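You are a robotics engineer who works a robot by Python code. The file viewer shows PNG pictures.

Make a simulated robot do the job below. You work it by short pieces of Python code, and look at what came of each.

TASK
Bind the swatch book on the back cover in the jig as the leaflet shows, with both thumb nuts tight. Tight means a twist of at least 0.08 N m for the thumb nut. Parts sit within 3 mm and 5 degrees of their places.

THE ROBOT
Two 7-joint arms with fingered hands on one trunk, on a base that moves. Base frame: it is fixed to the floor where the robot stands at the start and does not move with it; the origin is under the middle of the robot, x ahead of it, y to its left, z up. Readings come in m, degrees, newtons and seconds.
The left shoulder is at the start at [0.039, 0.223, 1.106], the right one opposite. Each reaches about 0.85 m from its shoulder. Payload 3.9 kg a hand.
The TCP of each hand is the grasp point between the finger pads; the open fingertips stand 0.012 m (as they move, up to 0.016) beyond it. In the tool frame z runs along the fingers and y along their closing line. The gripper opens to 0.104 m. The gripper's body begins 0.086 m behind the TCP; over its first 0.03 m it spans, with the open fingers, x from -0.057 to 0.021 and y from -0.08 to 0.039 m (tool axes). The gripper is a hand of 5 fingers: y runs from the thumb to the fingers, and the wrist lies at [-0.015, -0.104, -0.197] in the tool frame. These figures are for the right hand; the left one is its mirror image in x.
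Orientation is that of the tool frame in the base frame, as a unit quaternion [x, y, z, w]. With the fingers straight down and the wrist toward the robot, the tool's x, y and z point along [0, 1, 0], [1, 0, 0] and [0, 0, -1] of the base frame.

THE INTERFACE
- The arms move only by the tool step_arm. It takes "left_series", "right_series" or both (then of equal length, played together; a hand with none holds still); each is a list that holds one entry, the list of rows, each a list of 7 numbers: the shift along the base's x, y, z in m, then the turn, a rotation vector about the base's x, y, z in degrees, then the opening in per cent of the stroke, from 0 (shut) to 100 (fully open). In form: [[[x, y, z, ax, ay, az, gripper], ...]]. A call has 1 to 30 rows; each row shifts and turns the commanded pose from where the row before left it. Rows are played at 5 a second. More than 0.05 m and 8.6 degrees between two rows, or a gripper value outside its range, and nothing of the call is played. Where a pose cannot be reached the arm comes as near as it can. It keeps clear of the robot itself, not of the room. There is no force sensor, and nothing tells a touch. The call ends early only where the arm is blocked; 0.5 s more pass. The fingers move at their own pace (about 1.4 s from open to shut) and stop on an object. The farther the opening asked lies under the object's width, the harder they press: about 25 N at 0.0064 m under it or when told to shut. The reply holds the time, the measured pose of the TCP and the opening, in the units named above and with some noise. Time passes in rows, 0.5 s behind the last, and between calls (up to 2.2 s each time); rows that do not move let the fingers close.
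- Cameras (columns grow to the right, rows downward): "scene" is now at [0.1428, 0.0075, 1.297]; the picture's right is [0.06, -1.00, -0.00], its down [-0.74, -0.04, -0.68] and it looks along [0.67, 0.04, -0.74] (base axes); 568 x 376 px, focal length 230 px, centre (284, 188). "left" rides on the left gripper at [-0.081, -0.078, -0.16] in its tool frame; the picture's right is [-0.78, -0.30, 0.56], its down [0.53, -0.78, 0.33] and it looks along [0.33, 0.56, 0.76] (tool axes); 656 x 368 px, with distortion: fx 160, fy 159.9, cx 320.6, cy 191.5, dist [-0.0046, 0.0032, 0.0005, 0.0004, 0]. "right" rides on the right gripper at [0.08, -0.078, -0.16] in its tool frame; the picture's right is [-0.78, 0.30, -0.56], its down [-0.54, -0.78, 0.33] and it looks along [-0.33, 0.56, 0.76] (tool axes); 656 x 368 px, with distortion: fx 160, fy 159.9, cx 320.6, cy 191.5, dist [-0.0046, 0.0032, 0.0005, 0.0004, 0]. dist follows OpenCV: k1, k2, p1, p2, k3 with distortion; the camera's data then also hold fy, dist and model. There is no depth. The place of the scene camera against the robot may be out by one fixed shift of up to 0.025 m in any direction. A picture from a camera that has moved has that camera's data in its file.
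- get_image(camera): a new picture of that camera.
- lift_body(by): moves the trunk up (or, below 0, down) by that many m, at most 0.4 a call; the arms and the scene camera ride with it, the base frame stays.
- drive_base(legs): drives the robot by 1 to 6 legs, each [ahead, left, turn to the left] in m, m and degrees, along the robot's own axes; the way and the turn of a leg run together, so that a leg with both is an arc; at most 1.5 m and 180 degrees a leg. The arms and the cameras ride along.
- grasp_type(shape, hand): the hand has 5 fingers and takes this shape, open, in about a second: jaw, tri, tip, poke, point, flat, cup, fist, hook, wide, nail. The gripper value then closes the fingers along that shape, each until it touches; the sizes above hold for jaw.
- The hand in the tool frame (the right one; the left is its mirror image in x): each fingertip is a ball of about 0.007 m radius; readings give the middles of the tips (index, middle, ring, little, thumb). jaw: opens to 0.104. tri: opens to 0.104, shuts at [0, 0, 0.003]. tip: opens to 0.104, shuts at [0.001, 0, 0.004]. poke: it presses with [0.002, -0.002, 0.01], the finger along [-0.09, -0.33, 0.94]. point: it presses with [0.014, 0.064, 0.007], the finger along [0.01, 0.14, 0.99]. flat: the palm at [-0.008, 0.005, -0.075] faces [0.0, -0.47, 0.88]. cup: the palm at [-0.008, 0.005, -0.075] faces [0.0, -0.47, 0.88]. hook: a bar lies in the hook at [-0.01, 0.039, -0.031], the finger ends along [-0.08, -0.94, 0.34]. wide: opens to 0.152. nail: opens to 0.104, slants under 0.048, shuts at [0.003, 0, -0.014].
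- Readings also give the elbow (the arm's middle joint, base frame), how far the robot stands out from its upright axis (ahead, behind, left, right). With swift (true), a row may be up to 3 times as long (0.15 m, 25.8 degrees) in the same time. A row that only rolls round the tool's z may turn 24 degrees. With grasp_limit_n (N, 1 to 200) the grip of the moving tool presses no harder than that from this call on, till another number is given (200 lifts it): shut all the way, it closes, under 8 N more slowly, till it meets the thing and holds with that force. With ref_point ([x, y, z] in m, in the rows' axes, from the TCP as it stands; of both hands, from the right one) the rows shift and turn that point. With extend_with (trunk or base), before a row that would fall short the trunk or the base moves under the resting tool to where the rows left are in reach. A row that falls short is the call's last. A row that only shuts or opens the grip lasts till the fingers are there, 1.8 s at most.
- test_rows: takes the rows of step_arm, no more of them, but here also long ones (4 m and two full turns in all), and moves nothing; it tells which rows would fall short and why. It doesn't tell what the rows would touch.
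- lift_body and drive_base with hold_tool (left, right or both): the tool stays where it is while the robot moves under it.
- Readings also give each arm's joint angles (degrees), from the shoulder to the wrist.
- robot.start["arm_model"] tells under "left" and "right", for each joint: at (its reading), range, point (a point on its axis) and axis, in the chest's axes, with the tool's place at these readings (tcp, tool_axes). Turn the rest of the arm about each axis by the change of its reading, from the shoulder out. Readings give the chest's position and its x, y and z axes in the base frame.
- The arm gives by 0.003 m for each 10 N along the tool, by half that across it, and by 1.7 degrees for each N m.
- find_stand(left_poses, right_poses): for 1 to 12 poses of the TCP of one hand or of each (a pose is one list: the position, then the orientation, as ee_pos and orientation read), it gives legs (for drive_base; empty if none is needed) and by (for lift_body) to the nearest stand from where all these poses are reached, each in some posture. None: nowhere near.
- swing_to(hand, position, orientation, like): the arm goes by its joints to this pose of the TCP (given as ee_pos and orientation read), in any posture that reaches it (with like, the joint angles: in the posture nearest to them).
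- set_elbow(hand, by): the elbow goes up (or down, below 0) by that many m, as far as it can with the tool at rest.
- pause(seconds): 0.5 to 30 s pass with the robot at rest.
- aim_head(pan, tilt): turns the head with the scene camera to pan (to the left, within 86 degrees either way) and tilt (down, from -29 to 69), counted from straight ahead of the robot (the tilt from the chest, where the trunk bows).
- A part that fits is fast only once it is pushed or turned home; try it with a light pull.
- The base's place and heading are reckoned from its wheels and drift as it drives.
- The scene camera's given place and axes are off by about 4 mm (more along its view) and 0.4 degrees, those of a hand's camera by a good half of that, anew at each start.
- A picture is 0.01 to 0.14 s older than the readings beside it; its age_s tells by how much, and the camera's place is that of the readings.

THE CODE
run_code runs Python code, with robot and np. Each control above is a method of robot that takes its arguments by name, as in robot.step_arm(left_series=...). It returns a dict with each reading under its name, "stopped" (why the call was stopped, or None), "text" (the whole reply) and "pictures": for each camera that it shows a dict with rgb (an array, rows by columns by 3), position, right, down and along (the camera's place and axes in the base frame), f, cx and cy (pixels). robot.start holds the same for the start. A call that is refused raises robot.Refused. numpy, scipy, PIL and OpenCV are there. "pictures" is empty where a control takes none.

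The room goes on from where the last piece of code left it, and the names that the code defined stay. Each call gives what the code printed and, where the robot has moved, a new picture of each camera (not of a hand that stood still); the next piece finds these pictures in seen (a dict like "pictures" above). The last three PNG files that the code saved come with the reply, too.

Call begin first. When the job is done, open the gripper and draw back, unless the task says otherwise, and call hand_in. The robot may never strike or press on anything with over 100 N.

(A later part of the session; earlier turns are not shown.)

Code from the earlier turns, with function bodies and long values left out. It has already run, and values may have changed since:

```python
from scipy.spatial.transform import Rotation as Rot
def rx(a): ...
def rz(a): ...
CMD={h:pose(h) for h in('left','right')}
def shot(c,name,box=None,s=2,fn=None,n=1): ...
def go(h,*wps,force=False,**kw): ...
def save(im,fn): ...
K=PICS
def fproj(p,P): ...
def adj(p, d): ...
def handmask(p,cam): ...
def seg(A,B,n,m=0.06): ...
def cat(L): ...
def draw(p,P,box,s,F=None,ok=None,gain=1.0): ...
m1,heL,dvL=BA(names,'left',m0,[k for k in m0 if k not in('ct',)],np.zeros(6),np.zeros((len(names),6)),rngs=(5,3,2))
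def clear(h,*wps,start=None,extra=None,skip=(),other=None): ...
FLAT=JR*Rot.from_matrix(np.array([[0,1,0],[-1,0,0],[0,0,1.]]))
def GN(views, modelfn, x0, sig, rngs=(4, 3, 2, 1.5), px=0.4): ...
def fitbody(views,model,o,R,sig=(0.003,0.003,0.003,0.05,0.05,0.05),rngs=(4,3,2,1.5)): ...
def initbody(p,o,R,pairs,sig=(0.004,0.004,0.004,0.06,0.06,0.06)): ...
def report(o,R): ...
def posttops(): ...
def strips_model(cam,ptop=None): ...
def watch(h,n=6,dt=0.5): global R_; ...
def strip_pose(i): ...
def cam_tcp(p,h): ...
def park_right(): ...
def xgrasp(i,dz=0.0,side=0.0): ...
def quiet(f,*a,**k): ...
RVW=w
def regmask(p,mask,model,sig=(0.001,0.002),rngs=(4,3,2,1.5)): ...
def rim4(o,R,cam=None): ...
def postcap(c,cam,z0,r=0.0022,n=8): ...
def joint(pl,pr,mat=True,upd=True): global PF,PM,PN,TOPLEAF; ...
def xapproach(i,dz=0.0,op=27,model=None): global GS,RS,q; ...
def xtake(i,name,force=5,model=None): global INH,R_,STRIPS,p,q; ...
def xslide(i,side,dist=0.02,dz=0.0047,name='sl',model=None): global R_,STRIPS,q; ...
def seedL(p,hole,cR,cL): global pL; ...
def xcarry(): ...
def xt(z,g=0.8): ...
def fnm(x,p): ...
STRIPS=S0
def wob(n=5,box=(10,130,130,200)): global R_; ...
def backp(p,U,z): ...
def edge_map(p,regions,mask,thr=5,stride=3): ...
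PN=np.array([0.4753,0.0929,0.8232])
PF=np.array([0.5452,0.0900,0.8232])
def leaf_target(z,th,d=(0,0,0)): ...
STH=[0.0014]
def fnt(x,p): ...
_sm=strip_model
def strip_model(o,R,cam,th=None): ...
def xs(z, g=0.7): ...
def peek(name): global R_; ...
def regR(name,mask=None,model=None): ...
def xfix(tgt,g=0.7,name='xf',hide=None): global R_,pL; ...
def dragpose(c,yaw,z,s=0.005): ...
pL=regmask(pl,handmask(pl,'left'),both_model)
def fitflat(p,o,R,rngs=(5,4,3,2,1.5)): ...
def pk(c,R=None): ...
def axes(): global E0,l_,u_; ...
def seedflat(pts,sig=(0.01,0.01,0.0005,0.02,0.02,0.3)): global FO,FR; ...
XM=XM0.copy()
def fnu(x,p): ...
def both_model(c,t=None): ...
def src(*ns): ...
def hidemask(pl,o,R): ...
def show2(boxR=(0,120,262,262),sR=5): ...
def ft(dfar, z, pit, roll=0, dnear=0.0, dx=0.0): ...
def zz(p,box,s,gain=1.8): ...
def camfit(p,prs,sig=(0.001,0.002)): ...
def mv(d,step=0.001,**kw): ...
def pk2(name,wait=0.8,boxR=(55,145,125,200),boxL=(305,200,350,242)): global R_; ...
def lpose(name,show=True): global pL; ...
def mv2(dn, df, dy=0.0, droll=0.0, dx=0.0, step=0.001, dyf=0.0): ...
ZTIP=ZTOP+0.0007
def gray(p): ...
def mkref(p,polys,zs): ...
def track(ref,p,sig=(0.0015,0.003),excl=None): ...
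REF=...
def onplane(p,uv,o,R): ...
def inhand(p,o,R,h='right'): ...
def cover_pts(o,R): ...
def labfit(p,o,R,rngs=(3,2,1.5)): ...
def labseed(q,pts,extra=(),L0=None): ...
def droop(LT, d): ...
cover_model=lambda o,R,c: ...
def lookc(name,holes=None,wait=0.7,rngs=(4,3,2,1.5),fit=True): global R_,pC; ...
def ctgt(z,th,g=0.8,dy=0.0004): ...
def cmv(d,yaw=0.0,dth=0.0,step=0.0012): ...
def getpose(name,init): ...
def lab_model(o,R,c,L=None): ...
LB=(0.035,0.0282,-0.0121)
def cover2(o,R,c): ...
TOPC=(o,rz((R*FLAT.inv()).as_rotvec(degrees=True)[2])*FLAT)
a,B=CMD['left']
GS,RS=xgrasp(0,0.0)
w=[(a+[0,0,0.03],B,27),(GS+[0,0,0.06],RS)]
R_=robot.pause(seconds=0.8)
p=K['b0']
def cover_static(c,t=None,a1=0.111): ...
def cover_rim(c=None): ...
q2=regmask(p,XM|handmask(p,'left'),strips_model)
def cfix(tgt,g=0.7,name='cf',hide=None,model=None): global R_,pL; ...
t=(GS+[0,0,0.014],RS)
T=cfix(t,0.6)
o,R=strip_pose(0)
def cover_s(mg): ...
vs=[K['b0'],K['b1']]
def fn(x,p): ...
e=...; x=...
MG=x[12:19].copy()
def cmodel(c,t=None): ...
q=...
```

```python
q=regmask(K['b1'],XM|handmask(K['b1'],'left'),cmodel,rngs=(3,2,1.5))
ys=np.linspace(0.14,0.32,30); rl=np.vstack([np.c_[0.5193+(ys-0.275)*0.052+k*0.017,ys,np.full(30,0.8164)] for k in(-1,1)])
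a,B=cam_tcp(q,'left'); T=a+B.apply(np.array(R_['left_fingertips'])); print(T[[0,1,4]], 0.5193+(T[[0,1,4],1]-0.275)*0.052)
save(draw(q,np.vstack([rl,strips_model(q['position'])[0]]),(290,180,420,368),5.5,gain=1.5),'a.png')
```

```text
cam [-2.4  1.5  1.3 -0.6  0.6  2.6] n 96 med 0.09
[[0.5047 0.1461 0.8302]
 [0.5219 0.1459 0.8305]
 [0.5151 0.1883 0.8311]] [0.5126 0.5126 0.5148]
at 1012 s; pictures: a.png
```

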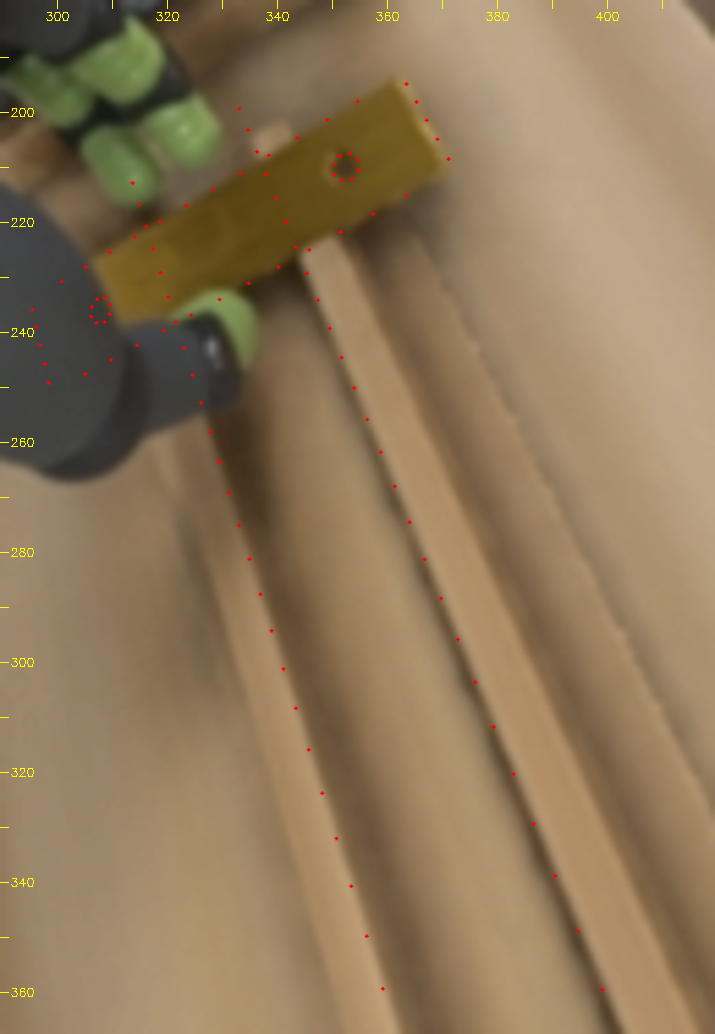

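```python
t=(GS+[0,0,0.014],RS); cfix(t,0.8)
t=(GS+[0,0,0.006],RS); go('left',t,step=0.003,quiet=True); T=cfix(t,0.7)
t=(GS+[0,0,0.0],RS); go('left',t,step=0.002,quiet=True); T=cfix(t,0.7,name='b2'); o,R=strip_pose(0)
print('tips in strip frame',(R.inv().apply(T[[0,1,4]]-o)*1000).round(1), 'raw',cam_tcp(K['b2'],'left')[0]-GS)
save(draw(pL,np.vstack([pL['static'],T]),(280,170,390,270),9,gain=1.6),'a.png')
```

```text
cam [-2.4  1.5  1.  -0.7  0.7  2.8] n 97 med 0.11
cam tcp err [ 1.6  0.2 -0.9] [-0.1  0.1  0. ]
cam [-1.3 -0.3  2.1  0.4  1.9  2.4] n 97 med 0.14
cam tcp err [-0.   0.7  0.9] [-0.   0.1 -0. ]
cam [-1.   0.4  1.1 -0.1  1.5  1.8] n 93 med 0.16
cam tcp err [-0.2 -0.3 -0.1] [-0.1  0.1  0.1]
tips in strip frame [[ 21.1  -9.9  -2.2]
 [ 21.    7.3  -0.5]
 [-21.9  -0.8  -0.9]] raw [-0.0014  0.0002  0.0004]
at 1017 s; pictures: scene, left, a.png
```

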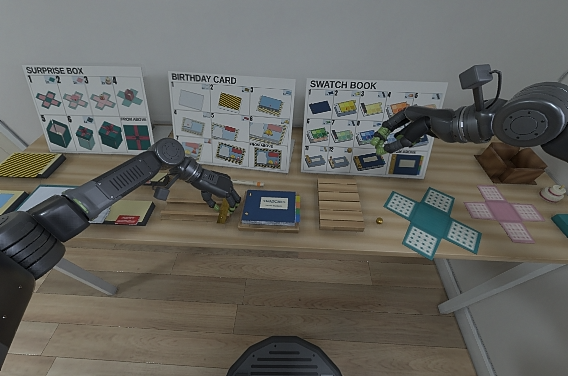

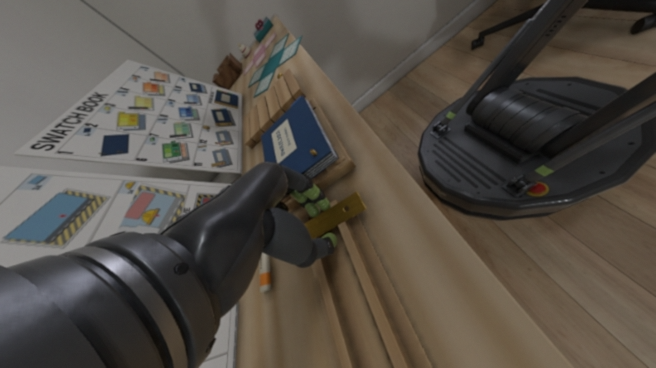

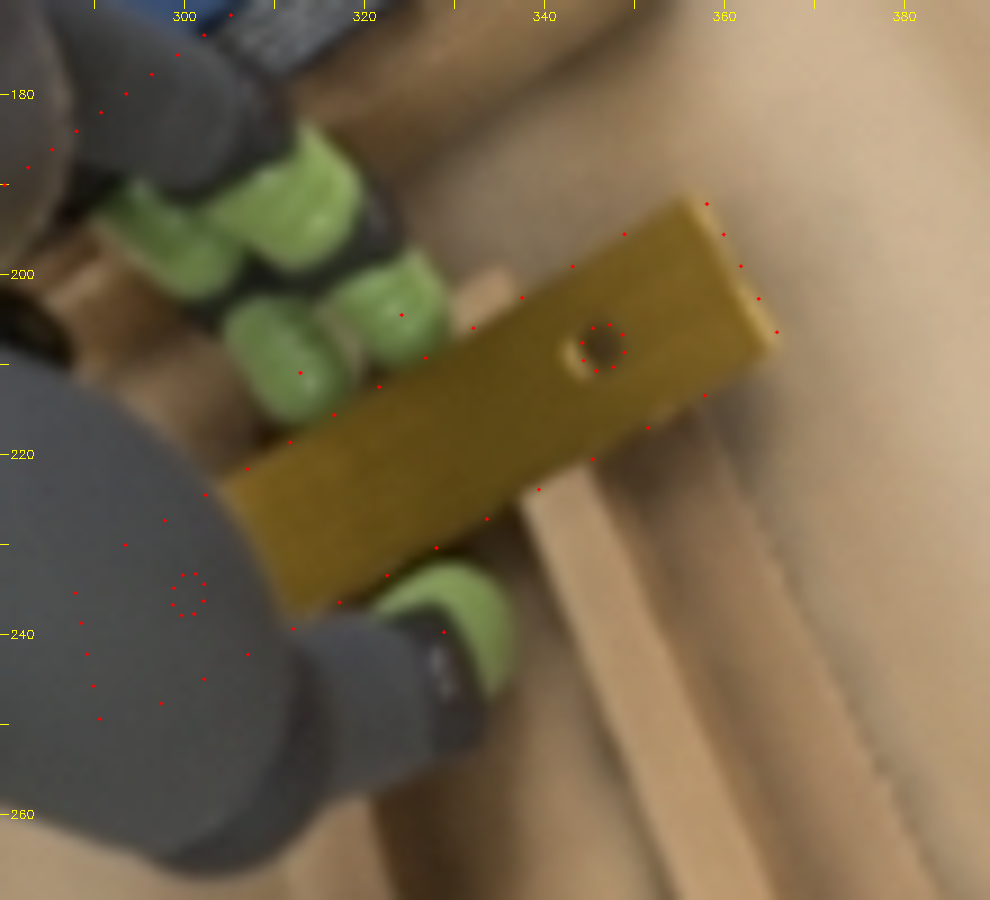

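```python
go('left',(GS,RS,24),(None,None,12),grasp_limit_n=4.5,quiet=True); watch('left',3)
T=cfix((GS,RS),0,name='b3'); o,R=strip_pose(0)
print('tips in strip frame',(R.inv().apply(T[[0,1,4]]-o)*1000).round(1), 'raw',cam_tcp(K['b3'],'left')[0]-GS)
save(draw(pL,np.vstack([pL['static'],T]),(280,170,390,270),9,gain=1.6),'a.png')
```

```text
[ -8.2  17.1   4.7   8.   18.1   2.6  -0.2 -18.9   2. ] 0.024
[ -8.2  17.1   4.7   8.   18.1   2.6  -0.2 -18.9   2. ] 0.024
[ -8.2  17.1   4.7   8.   18.1   2.6  -0.2 -18.9   2. ] 0.0241
cam [-2.2  0.2  1.2  0.2  0.6  2.2] n 86 med 0.12
cam tcp err [0.8 0.8 0.3] [ 0.6 -0.3 -0. ]
tips in strip frame [[ 16.2  -8.1  -1.4]
 [ 17.2   8.1   0.8]
 [-19.7  -0.1   1.7]] raw [-0.0013  0.0021  0.0001]
at 1020 s; pictures: scene, left, a.png
```

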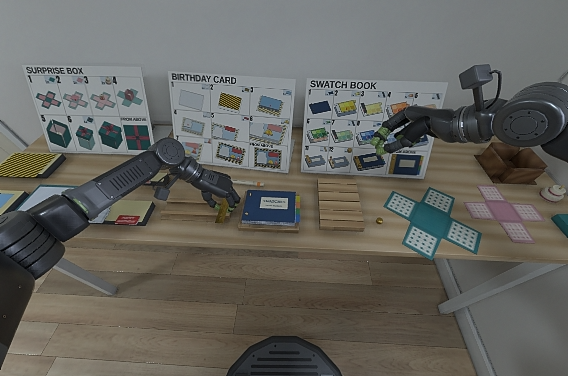

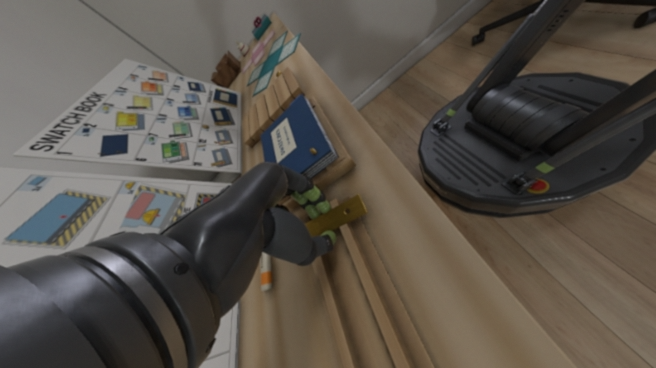

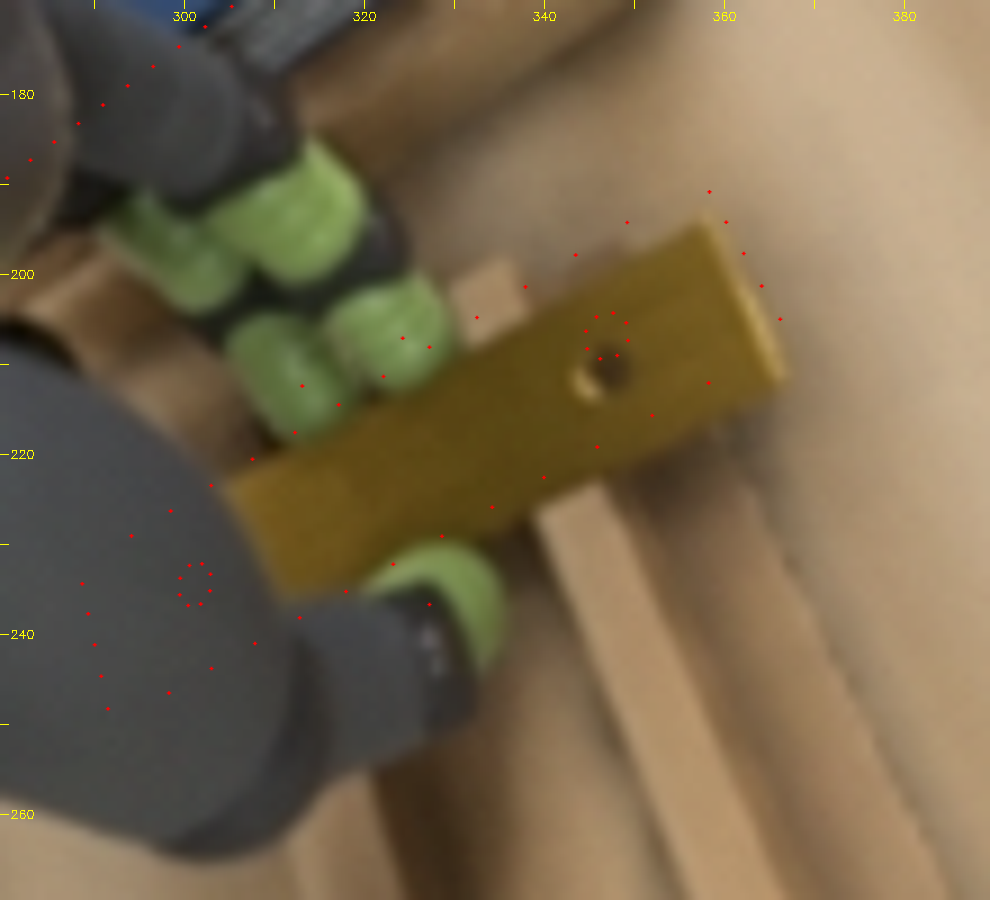

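```python
STRIPS=[]
o,R=strip_pose(0); p0=regmask(K['b3'],hidemask(K['b3'],o,R),cmodel,rngs=(3,2,1.5))
STH[0]=0.0015
ob,Rb=initbody(p0,o,R,[((0,-0.035,-0.0007),(346.3,210.7)),((0.012,-0.055,0),(357.3,194.3)),((-0.012,-0.055,0),(365.7,212.3))],sig=(0.003,0.003,0.0001,0.001,0.001,0.1))
ob,Rb=fitbody([(p0,XM)],_sm,ob,Rb,sig=(0.002,0.002,0.0001,0.001,0.001,0.03),rngs=(2,1.5)); print(ob-o,(Rb*R.inv()).as_rotvec(degrees=True))
a0,B0=cam_tcp(p0,'left'); INH=(B0.inv().apply(ob-a0),B0.inv()*Rb); print(INH[0])
a,B=CMD['left']; go('left',(a+[0,0,0.006],B),step=0.0015,quiet=True); watch('left',5)
shot('left','b4',n=3); p=regmask(K['b4'],hidemask(K['b4'],ob+[0,0,0.006],Rb),cmodel,rngs=(3,2,1.5)); a,B=cam_tcp(p,'left'); print(a-a0)
save(np.hstack([draw(p0,_sm(ob,Rb,p0['position'])[0],(290,180,380,260),7.5,gain=1.7),draw(p,_sm(a+B.apply(INH[0]),B*INH[1],p['position'])[0],(290,180,380,260),7.5,gain=1.7)]),'a.png')
```

```text
cam [-2.2  0.2  1.2  0.3  0.5  2.2] n 82 med 0.12
init res [-0.6  0.5  0.2 -1.3  0.5  0.5]
body n 64 med 0.22 sd mm [0.12 0.16 0.1 ] deg [0.06 0.06 0.27]
[ 0.0037  0.0019 -0.    ] [ 0.0056 -0.003  -3.0314]
[ 0.0034 -0.0012  0.0036]
[ -8.2  17.1   4.7   8.   18.1   2.6  -0.2 -18.9   2. ] 0.024
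[ -8.2  17.1   4.7   8.   18.1   2.6  -0.2 -18.9   2. ] 0.024
[ -8.2  17.1   4.7   8.   18.1   2.6  -0.2 -18.9   2. ] 0.024
[ -8.2  17.1   4.7   8.   18.1   2.6  -0.2 -18.9   2. ] 0.024
[ -8.2  17.1   4.7   8.   18.1   2.6  -0.2 -18.9   2. ] 0.024
cam [-1.5  0.5  2.2 -0.6  1.1  1.8] n 87 med 0.12
[-0.0007 -0.0007  0.0054]
at 1024 s; pictures: scene, left, a.png
```

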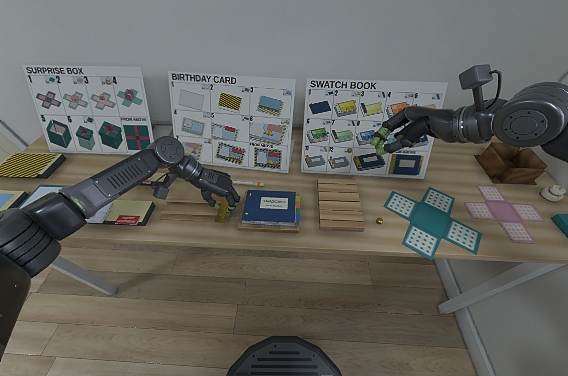

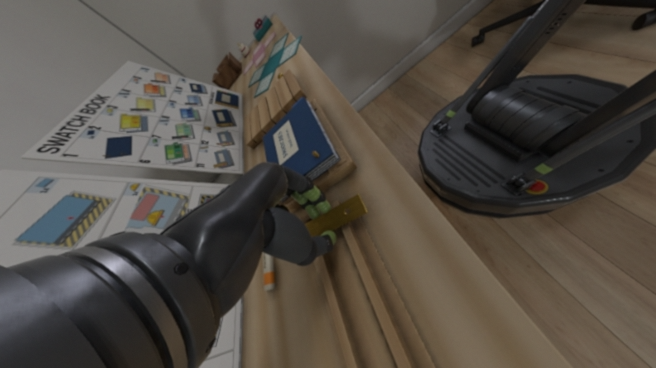

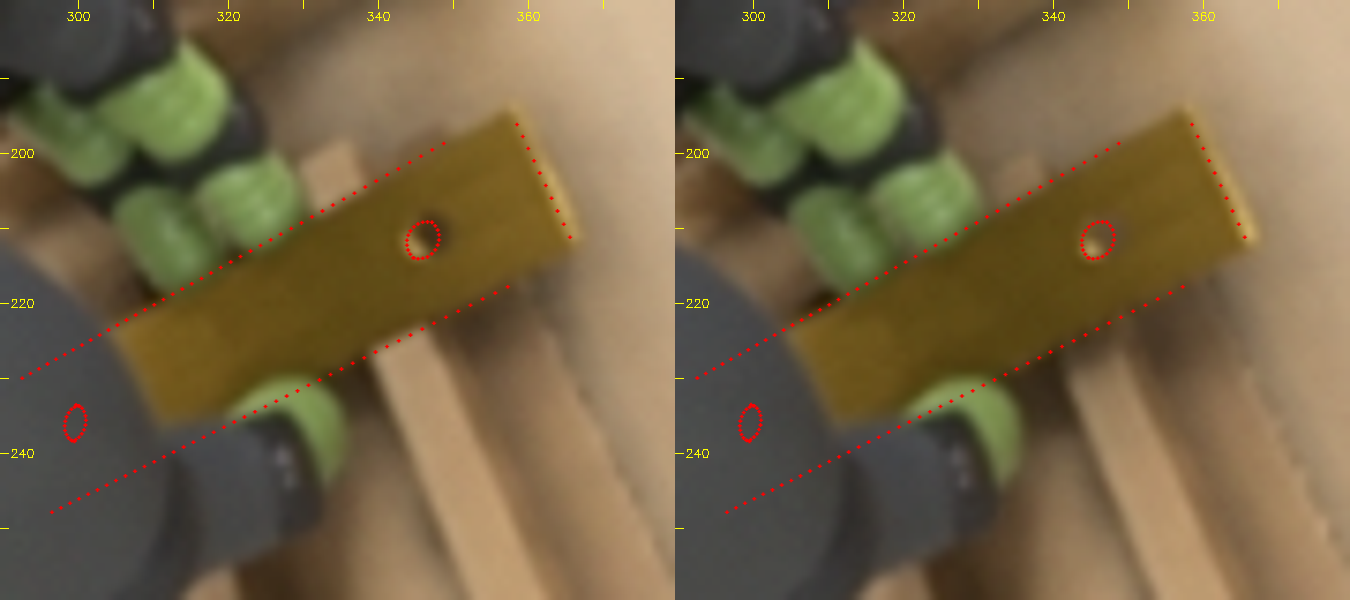

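```python
INH=(INH[0]-[0.0012,0,0],INH[1])
clear('right',*RVW,other=CMD['left'])
go('right',*RVW,step=0.03,ang=7,quiet=True); R_=robot.pause(seconds=1.0)
shot('right','r0',n=4); shot('left','b5',n=2); print(R_['left_opening'])
pr=K['r0']
save(draw(pr,np.vstack([cover_static(0,a1=0.115)[0],cover_rim()[0],posttops()]),(0,0,380,262),3.5,gain=1.5),'b.png')
save(np.hstack([zz(K['b4'],(290,180,380,260),7,1.6),zz(K['b5'],(290,180,380,260),7,1.6)]),'a.png')
save(np.hstack([zz(pr,(65,155,120,200),12,1.8),zz(pr,(195,200,240,245),12,1.8)]),'c.png')
```

```text
clear {'table': (0.03, 2, 1), 'jig': (0.035, 2, 1)}
0.015
at 1030 s; pictures: scene, right, left, b.png, a.png, c.png
```

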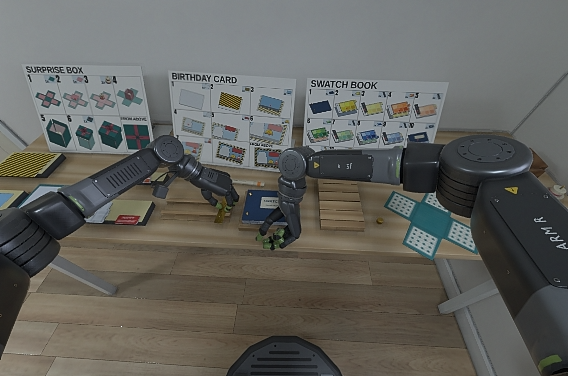

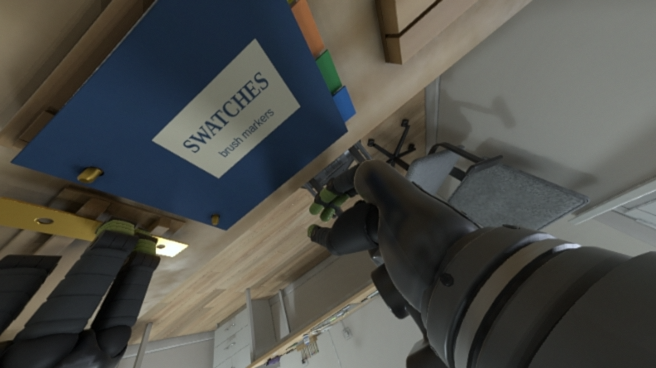

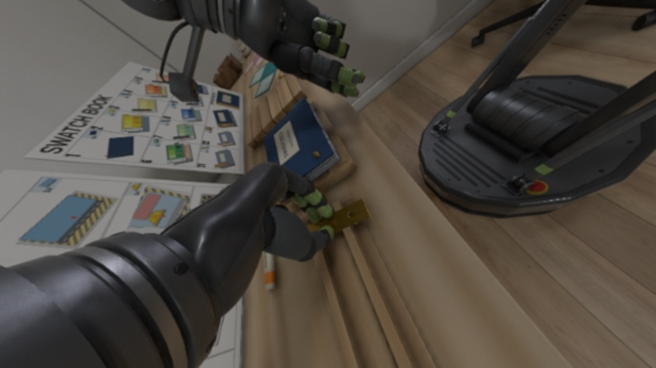

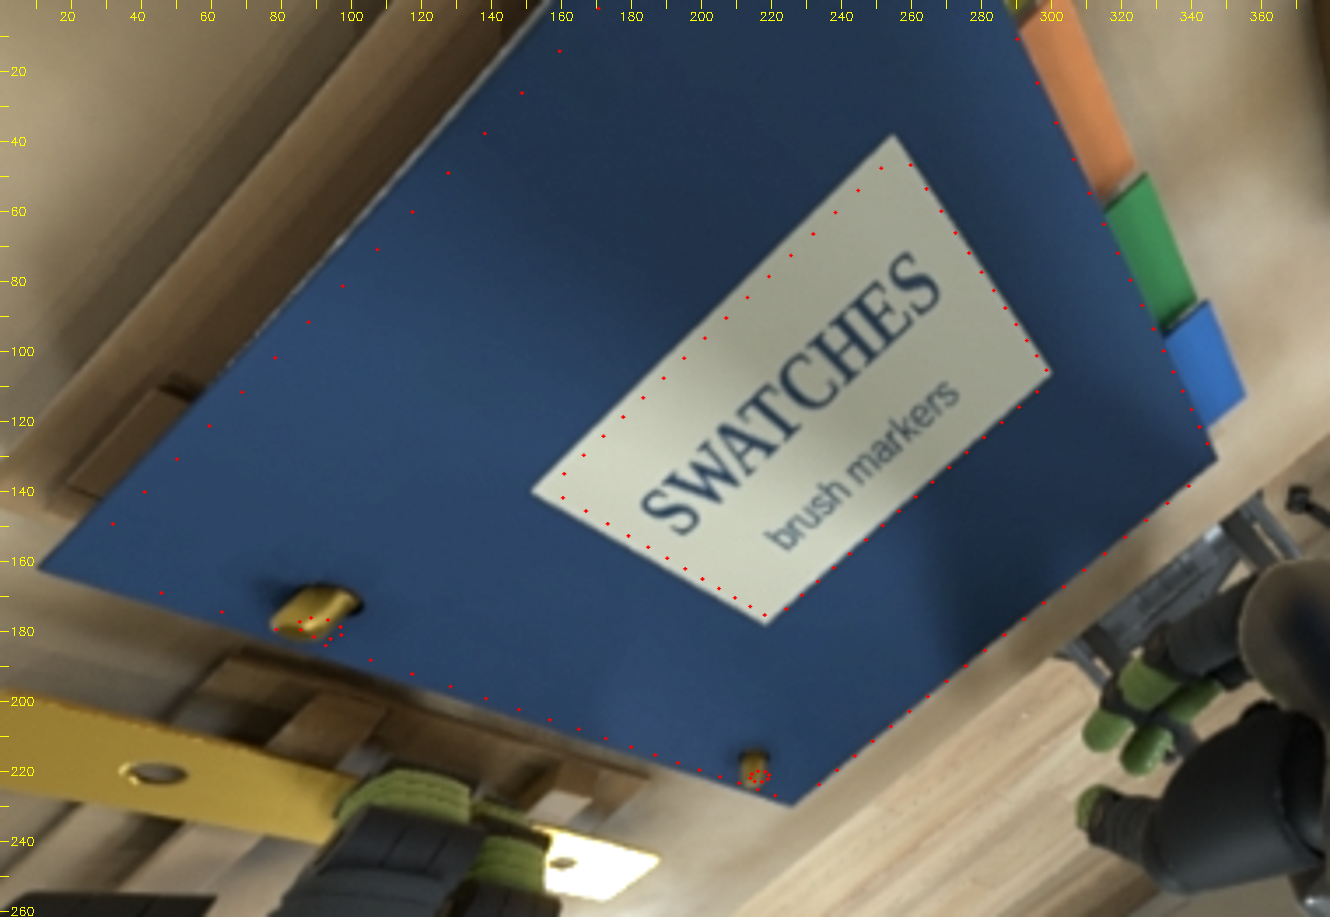

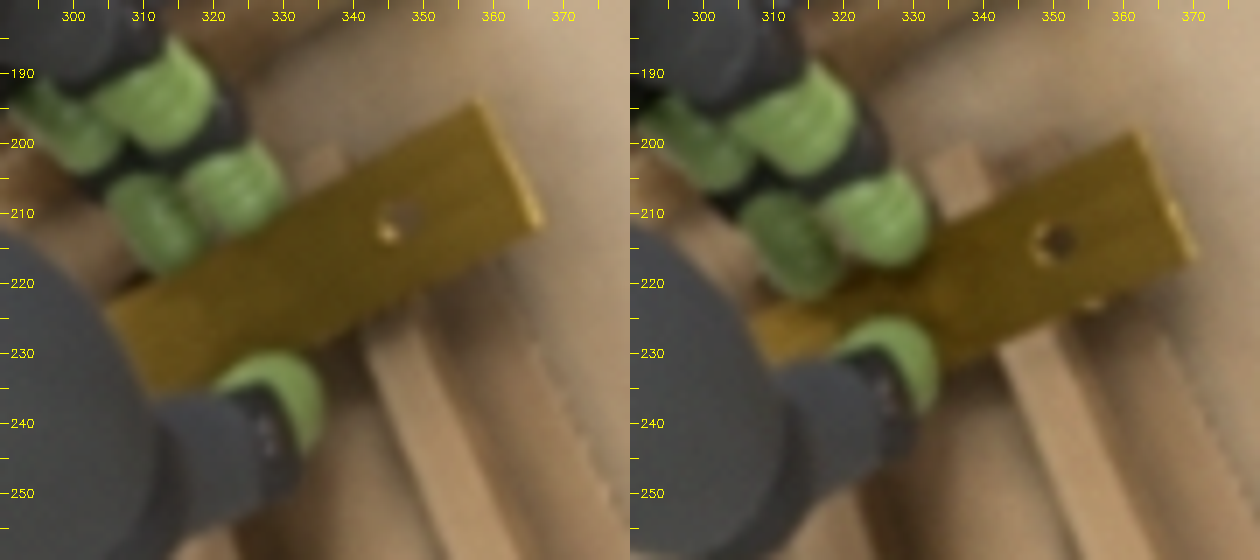

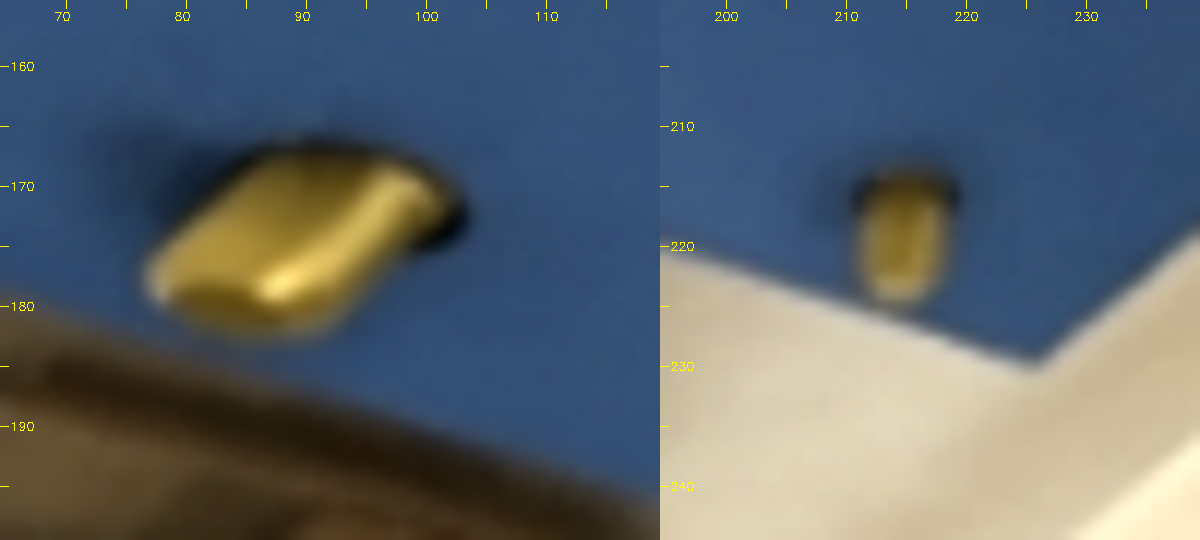

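```python
a,B=CMD['left']
go('left',(a+[0,0,0.003],B,27),quiet=True); R_=robot.pause(seconds=0.6)
t=(GS+[0,0,0.016],RS); go('left',t,step=0.004,quiet=True)
o,R=strip_pose(0); T=cfix(t,0.6,name='b6',hide=(o,R))
save(draw(pL,np.vstack([pL['static'],rl,_sm(o,R,pL['position'])[0]]),(290,170,400,270),9,gain=1.6),'a.png')
shot('right','r1',n=4); save(zz(K['r1'],(0,170,230,280),6,1.2),'b.png')
```

```text
cam [-1.5  1.5  0.9 -0.6  0.   1.6] n 84 med 0.08
cam tcp err [-0.1 -0.7  0.3] [ 0.4 -0.4 -0. ]
at 1034 s; pictures: scene, left, a.png, b.png
```

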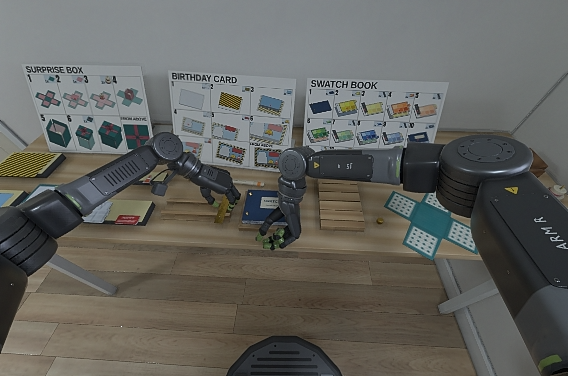

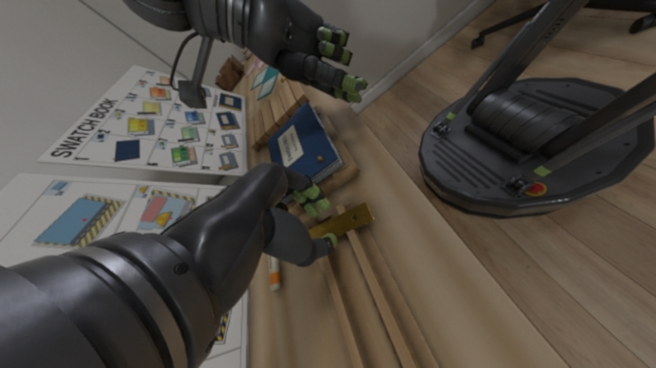

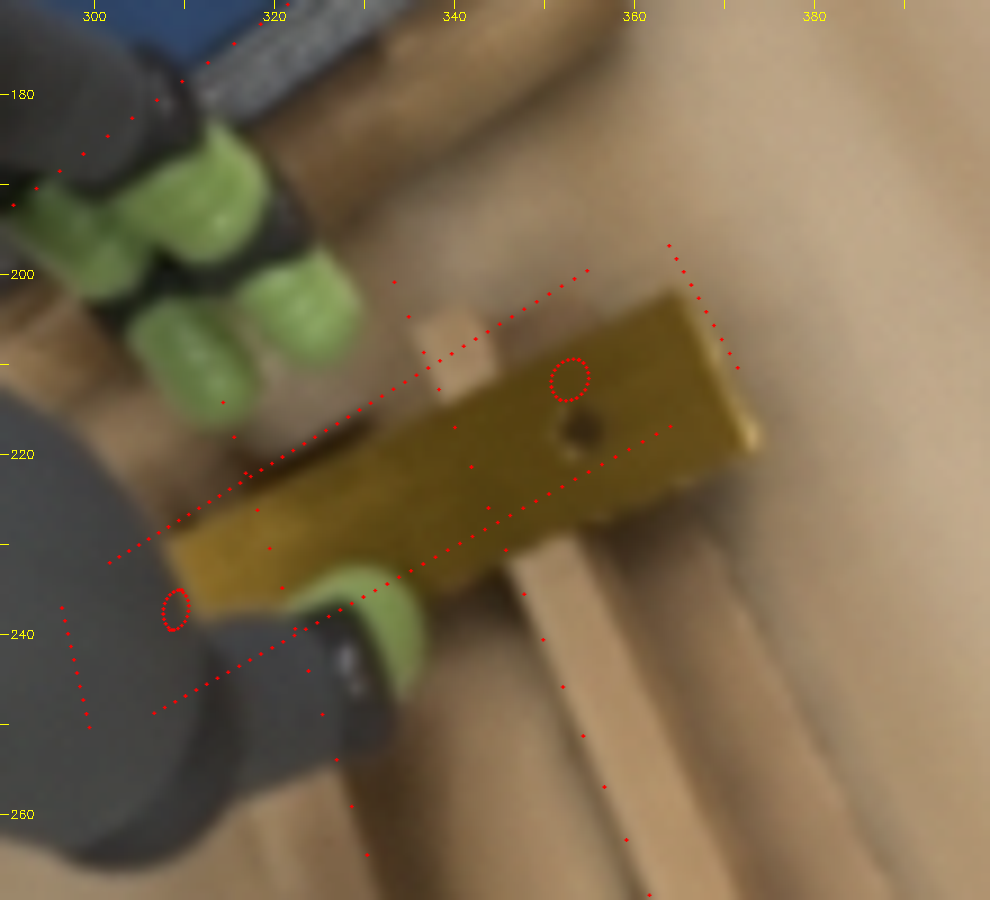

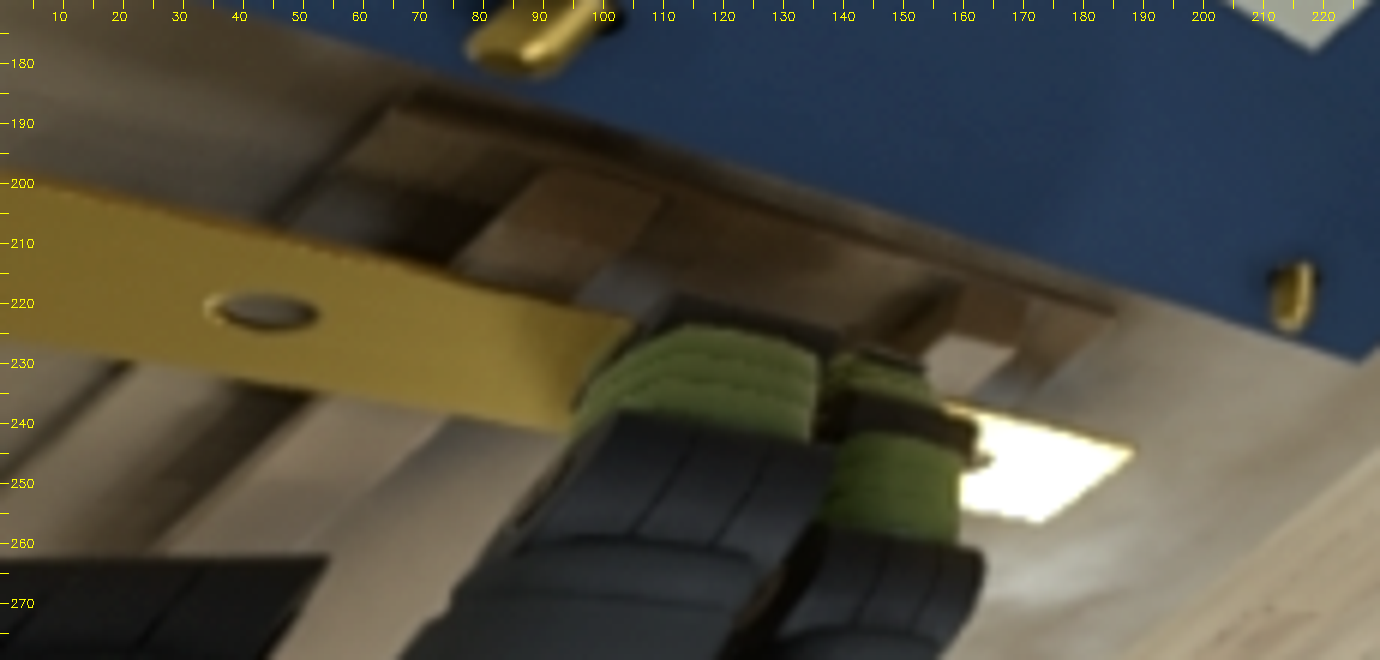

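```python
pt=quiet(track,REF,K['cv13']); pr=K['r1']
oC,RC=TOPC; Qc=lambda a,b:oC+RC.apply([a,b,0])
prs=[((PF[0],PF[1],ZTIP),(84.3,180.3)),((PN[0],PN[1],ZTIP),(214,223.6)),(Qc(-0.012,0.055),(10.5,162)),(Qc(-0.012,-0.055),(225.7,230)),(Qc(0.138,-0.055),(347.3,131)),(Qc(0.035,0.0282),(151,139.7)),(Qc(0.035,-0.0121),(218,178.2)),(Qc(0.115,0.0282),(254.5,37.7)),(Qc(0.115,-0.0121),(300,106))]
pr0=camfit(pr,prs,sig=(0.003,0.005))
def cov_m(o,R,L,spine=True,right=True):
    a0,a1,b0,b1=L; Q=lambda a,b,n=0:o+R.apply([a,b,n])
    S=[seg(Q(a0,b0),Q(a0,b1),14,0.05),seg(Q(a0,b0),Q(a1,b0),18,0.05),seg(Q(a0,b1),Q(a1,b1),18,0.05),seg(Q(a1,b0),Q(a1,b1),14,0.05),seg(Q(-0.012,-0.055),Q(0.138,-0.055),20),seg(Q(-0.012,0.055),Q(0.138,0.055),20)]
    if spine: S.append(seg(Q(-0.012,-0.055),Q(-0.012,0.055),20))
    return S
vs=[pt,pr0,K['b0'],K['b1'],K['b6']]; ms=[handmask(pt,'left'),handmask(pr0,'right')]+[XM|handmask(v,'left') for v in vs[2:]]
L0=np.array([0.035,0.115,0.0282,-0.0121])
def un(x): return oC+x[30:33],Rot.from_rotvec(x[33:36])*RC,L0+x[36:40]
def fn(x,p):
    i=[k for k,v in enumerate(vs) if v is p][0]; c=p['position']; S=cov_m(*un(x),spine=(i==1))
    S+=postcap(PN,c,0.843,r=0.0023)+(postcap(PF,c,0.843,r=0.0023) if i<2 else [])
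    return (adj(p,x[6*i:6*i+6]),*cat(S))
sg=[0.0001]*3+[0.0003]*3+[0.002]*3+[0.004]*3+([0.001,0.001,0.0004]+[0.002]*3)*3+[0.001,0.001,0.001,0.02,0.01,0.01]+[0.0003,0.002,0.0003,0.0003]
x,C,e,obs=GN(list(zip(vs,ms)),fn,np.zeros(40),sg,(3,2,1.5))
print((x[:30].reshape(5,6)*1000).round(2),(x[30:]*1000).round(2),np.median(np.abs(e))); oc2,Rc2,L2=un(x); report(oc2,Rc2)
qr,P,_=fn(x,pr0); save(draw(qr,np.vstack([P,posttops()]),(0,0,380,262),3.5,gain=1.5),'b.png')
ql,P,_=fn(x,vs[4]); save(draw(ql,np.vstack([P,posttops(),rl]),(250,90,400,270),5.5,gain=1.5),'a.png')
```

```text
camfit [ 0.8  -0.78  3.05 -0.25 -6.46  1.42] [-1.4  1.6  2.3 -0.7 -0.5 -0.9  0.7  0.2  1.3  0.3  1.1 -1.4  1.  -2.4 -1.1  1.6 -1.4  0.9]
[[-0.09 -0.06  0.08  0.03 -0.21 -0.15]
 [-0.67 -0.61 -0.11  0.88  5.46 -3.55]
 [ 0.14  1.01 -0.08 -1.26  0.63  0.51]
 [-1.16  2.37  0.08 -0.9   0.37  1.74]
 [-0.45  2.19  0.05 -1.1   0.07  1.03]] [ 0.06 -0.17 -0.12 -3.1  -1.73  6.71 -0.17  0.57 -0.3  -0.41] 0.11460042287711258
near hole - post xy mm [-0.    0.27] z above top -9.09
far hole - post xy mm [ 0.   -0.45] z above top -8.95
rel flat rotvec [-0.17 -0.11 -0.23]
at 1034 s; pictures: b.png, a.png
```

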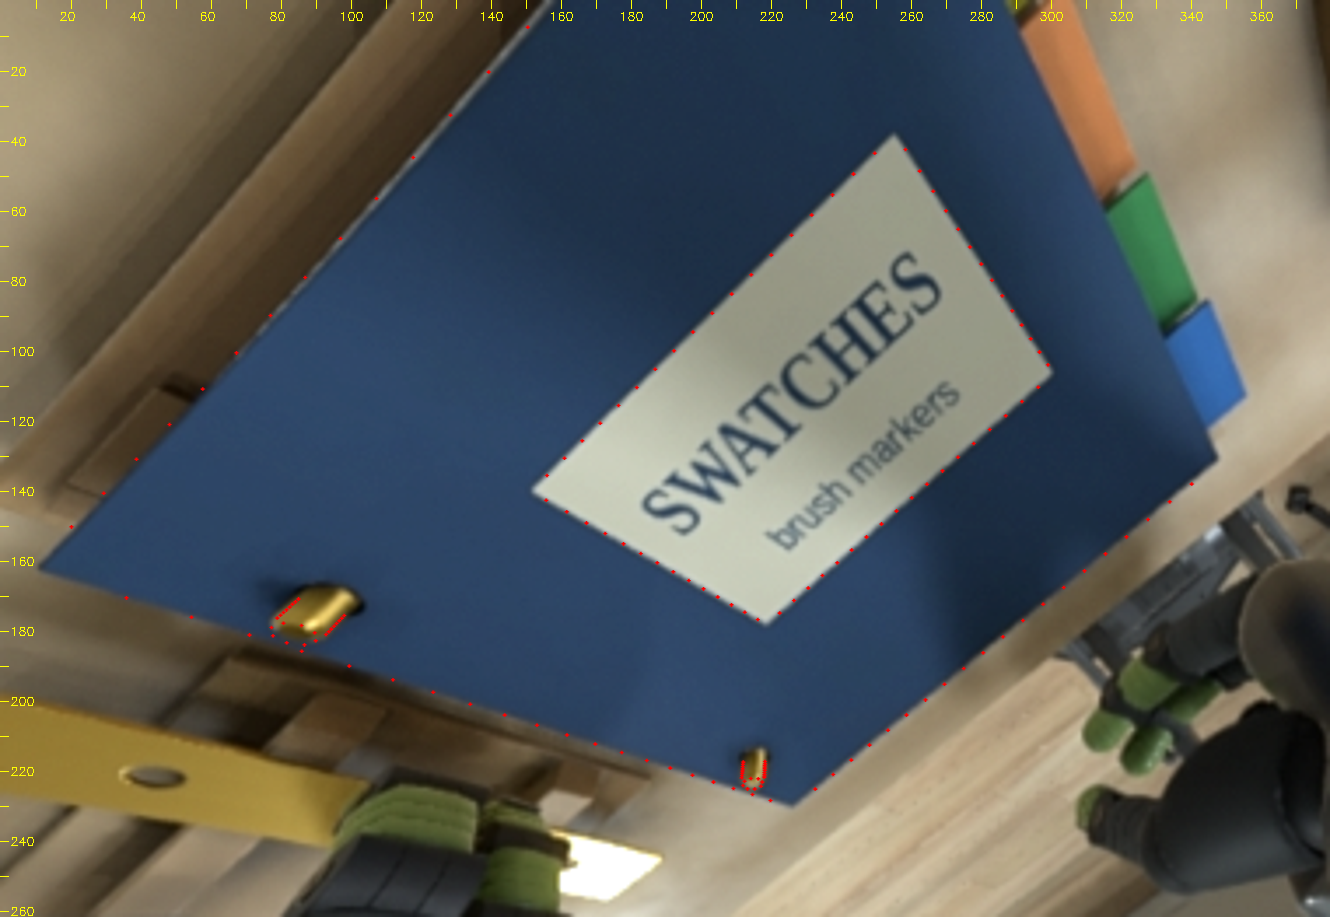

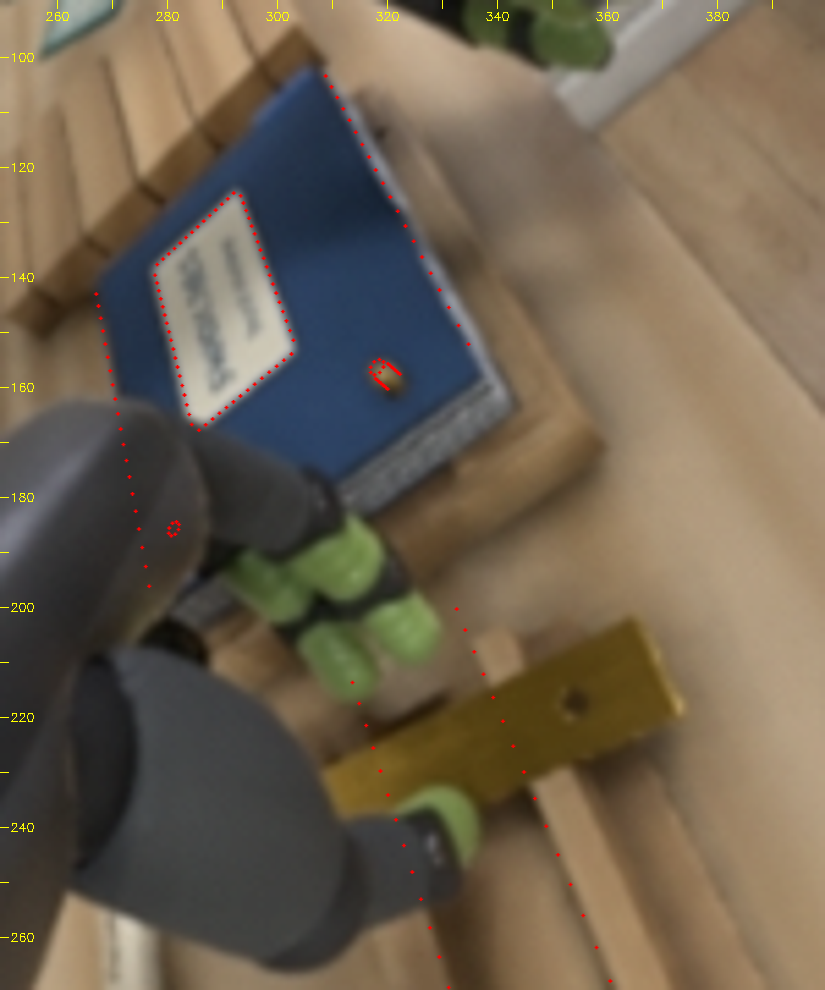

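```python
o,R=strip_pose(0)
ob,Rb=initbody(pL,o,R,[((0,-0.035,-0.0004),(353.7,218)),((0.012,-0.055,0),(364.4,201.7)),((-0.012,-0.055,0),(372.6,219.3))],sig=(0.004,0.004,0.0001,0.001,0.001,0.1))
def brass_m(o,R,c):
    Q=lambda a,b,n=0:o+R.apply([a,b,n]); return cat([seg(Q(0.012,-0.055),Q(0.012,0.02),24,0.04),seg(Q(-0.012,-0.055,-0.0015),Q(-0.012,-0.005,-0.0015),16,0.04)])
ob,Rb=fitbody([(pL,XM)],brass_m,ob,Rb,sig=(0.0003,0.002,0.0001,0.001,0.001,0.03),rngs=(2,1.5)); print(ob,ob-o,(Rb*R.inv()).as_rotvec(degrees=True))
m1['s0x'],m1['s0y']=ob[:2]; m1['s0a']=m1['cyaw']+(Rb*FLAT.inv()).as_rotvec(degrees=True)[2]; print(m1['s0a'])
pRb=camfit(qr,prs[:2]+prs[2:4],sig=(0.0005,0.001))
print(fproj(pRb,ob+Rb.apply([[0,0.035,0],[0,-0.035,0],[0.012,-0.055,0],[-0.012,-0.055,0]])))
print(backp(pRb,[(43.5,221.5),(188,244.7),(173,256.5)],ob[2]),ob+Rb.apply([[0,0.035,0],[0.012,-0.055,0],[-0.012,-0.055,0]]))
save(draw(pL,_sm(ob,Rb,pL['position'])[0],(290,180,400,260),9,gain=1.6),'a.png')
```

```text
init res [-0.6 -0.3 -0.2 -0.7  0.7  0.7]
body n 37 med 0.18 sd mm [0.3  0.16 0.1 ] deg [0.06 0.06 0.27]
[0.5164 0.1711 0.8179] [ 0.0027  0.0042 -0.    ] [ 0.0037 -0.0035 -4.3983]
-7.0583144217474505
camfit [ 0.25  0.24 -0.66 -0.05 -0.19 -0.08] [-0.5  1.7  1.6 -0.4 -0.  -1.3 -0.3  0.5]
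[[ 38.2455 219.3048]
 [158.2359 245.0222]
 [187.1523 243.8731]
 [171.0878 255.5327]]
[[0.5488 0.1682 0.8179]
 [0.4589 0.167  0.8179]
 [0.4608 0.1911 0.8179]] [[0.5512 0.1668 0.8179]
 [0.4604 0.1659 0.8179]
 [0.4633 0.1898 0.8179]]
at 1034 s; pictures: a.png
```

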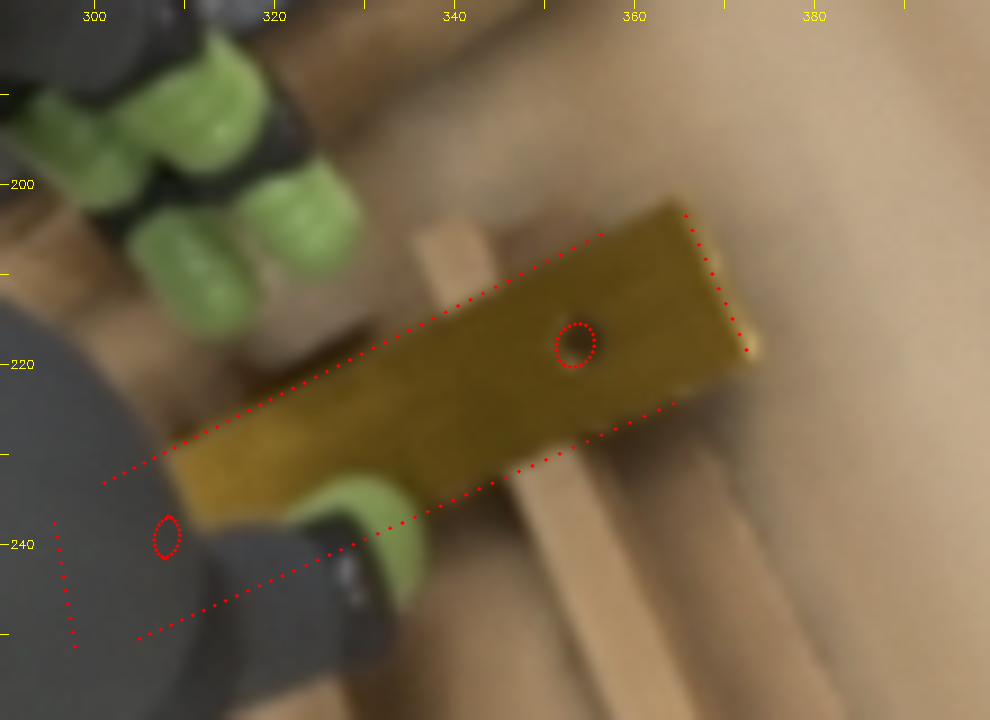

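```python
STRIPS=[]; m1['s0x']-=0.0007; m1['s0y']+=0.0004
sa=m1['s0a']; m1['s0a']=sa+3; GS,RS=xgrasp(0,-0.0018,0.0008); m1['s0a']=sa; RS=rx(-1.5)*RS; print(GS)
oB,RB=strip_pose(0)
t=(GS+[0,0,0.016],RS); go('left',t,step=0.003,quiet=True); T=cfix(t,0.7,hide=(oB,RB))
t=(GS+[0,0,0.008],RS); go('left',t,step=0.003,quiet=True); T=cfix(t,0.6,hide=(oB,RB)); print('tips in strip frame',(RB.inv().apply(T[[0,1,4]]-oB)*1000).round(1).tolist(),'x off rails',(T[[0,1],0].mean()-(0.5193+(T[0,1]-0.275)*0.052))*1000)
t=(GS,RS); go('left',t,step=0.002,quiet=True); T=cfix(t,0.0,name='b7',hide=(oB,RB)); print('tips in strip frame',(RB.inv().apply(T[[0,1,4]]-oB)*1000).round(1).tolist(),'raw',cam_tcp(K['b7'],'left')[0]-GS)
shot('right','r2',n=3)
save(draw(pL,np.vstack([_sm(oB,RB,pL['position'])[0],T,rl]),(280,170,390,270),9,gain=1.6),'a.png')
save(draw(pRb|{'rgb':K['r2']['rgb']},np.vstack([_sm(oB,RB,pRb['position'])[0],T]),(0,170,230,280),6,gain=1.2),'b.png')
```

```text
[0.5137 0.1708 0.8193]
cam [-1.7  0.2  1.8 -0.5  0.5  0.8] n 82 med 0.1
cam tcp err [-0.1 -0.4  0. ] [-0.1 -0.2 -0.3]
cam [-2.   0.   1.9 -1.9  0.1 -0.1] n 85 med 0.12
cam tcp err [0.7 0.2 0.3] [-0.2 -0.1  0.3]
tips in strip frame [[21.5, -8.0, 6.3], [21.5, 8.6, 6.1], [-21.1, -1.6, 6.1]] x off rails 0.48899910230493226
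cam [-1.5 -0.9  2.2 -1.3  0.7  0.2] n 86 med 0.16
cam tcp err [-0.3  0.  -0.1] [ 0.3  0.  -0.1]
tips in strip frame [[22.7, -10.4, -1.7], [21.9, 7.5, -2.5], [-20.8, -2.4, -2.1]] raw [-0.0016  0.0022  0.0005]
at 1039 s; pictures: scene, left, a.png, b.png
```

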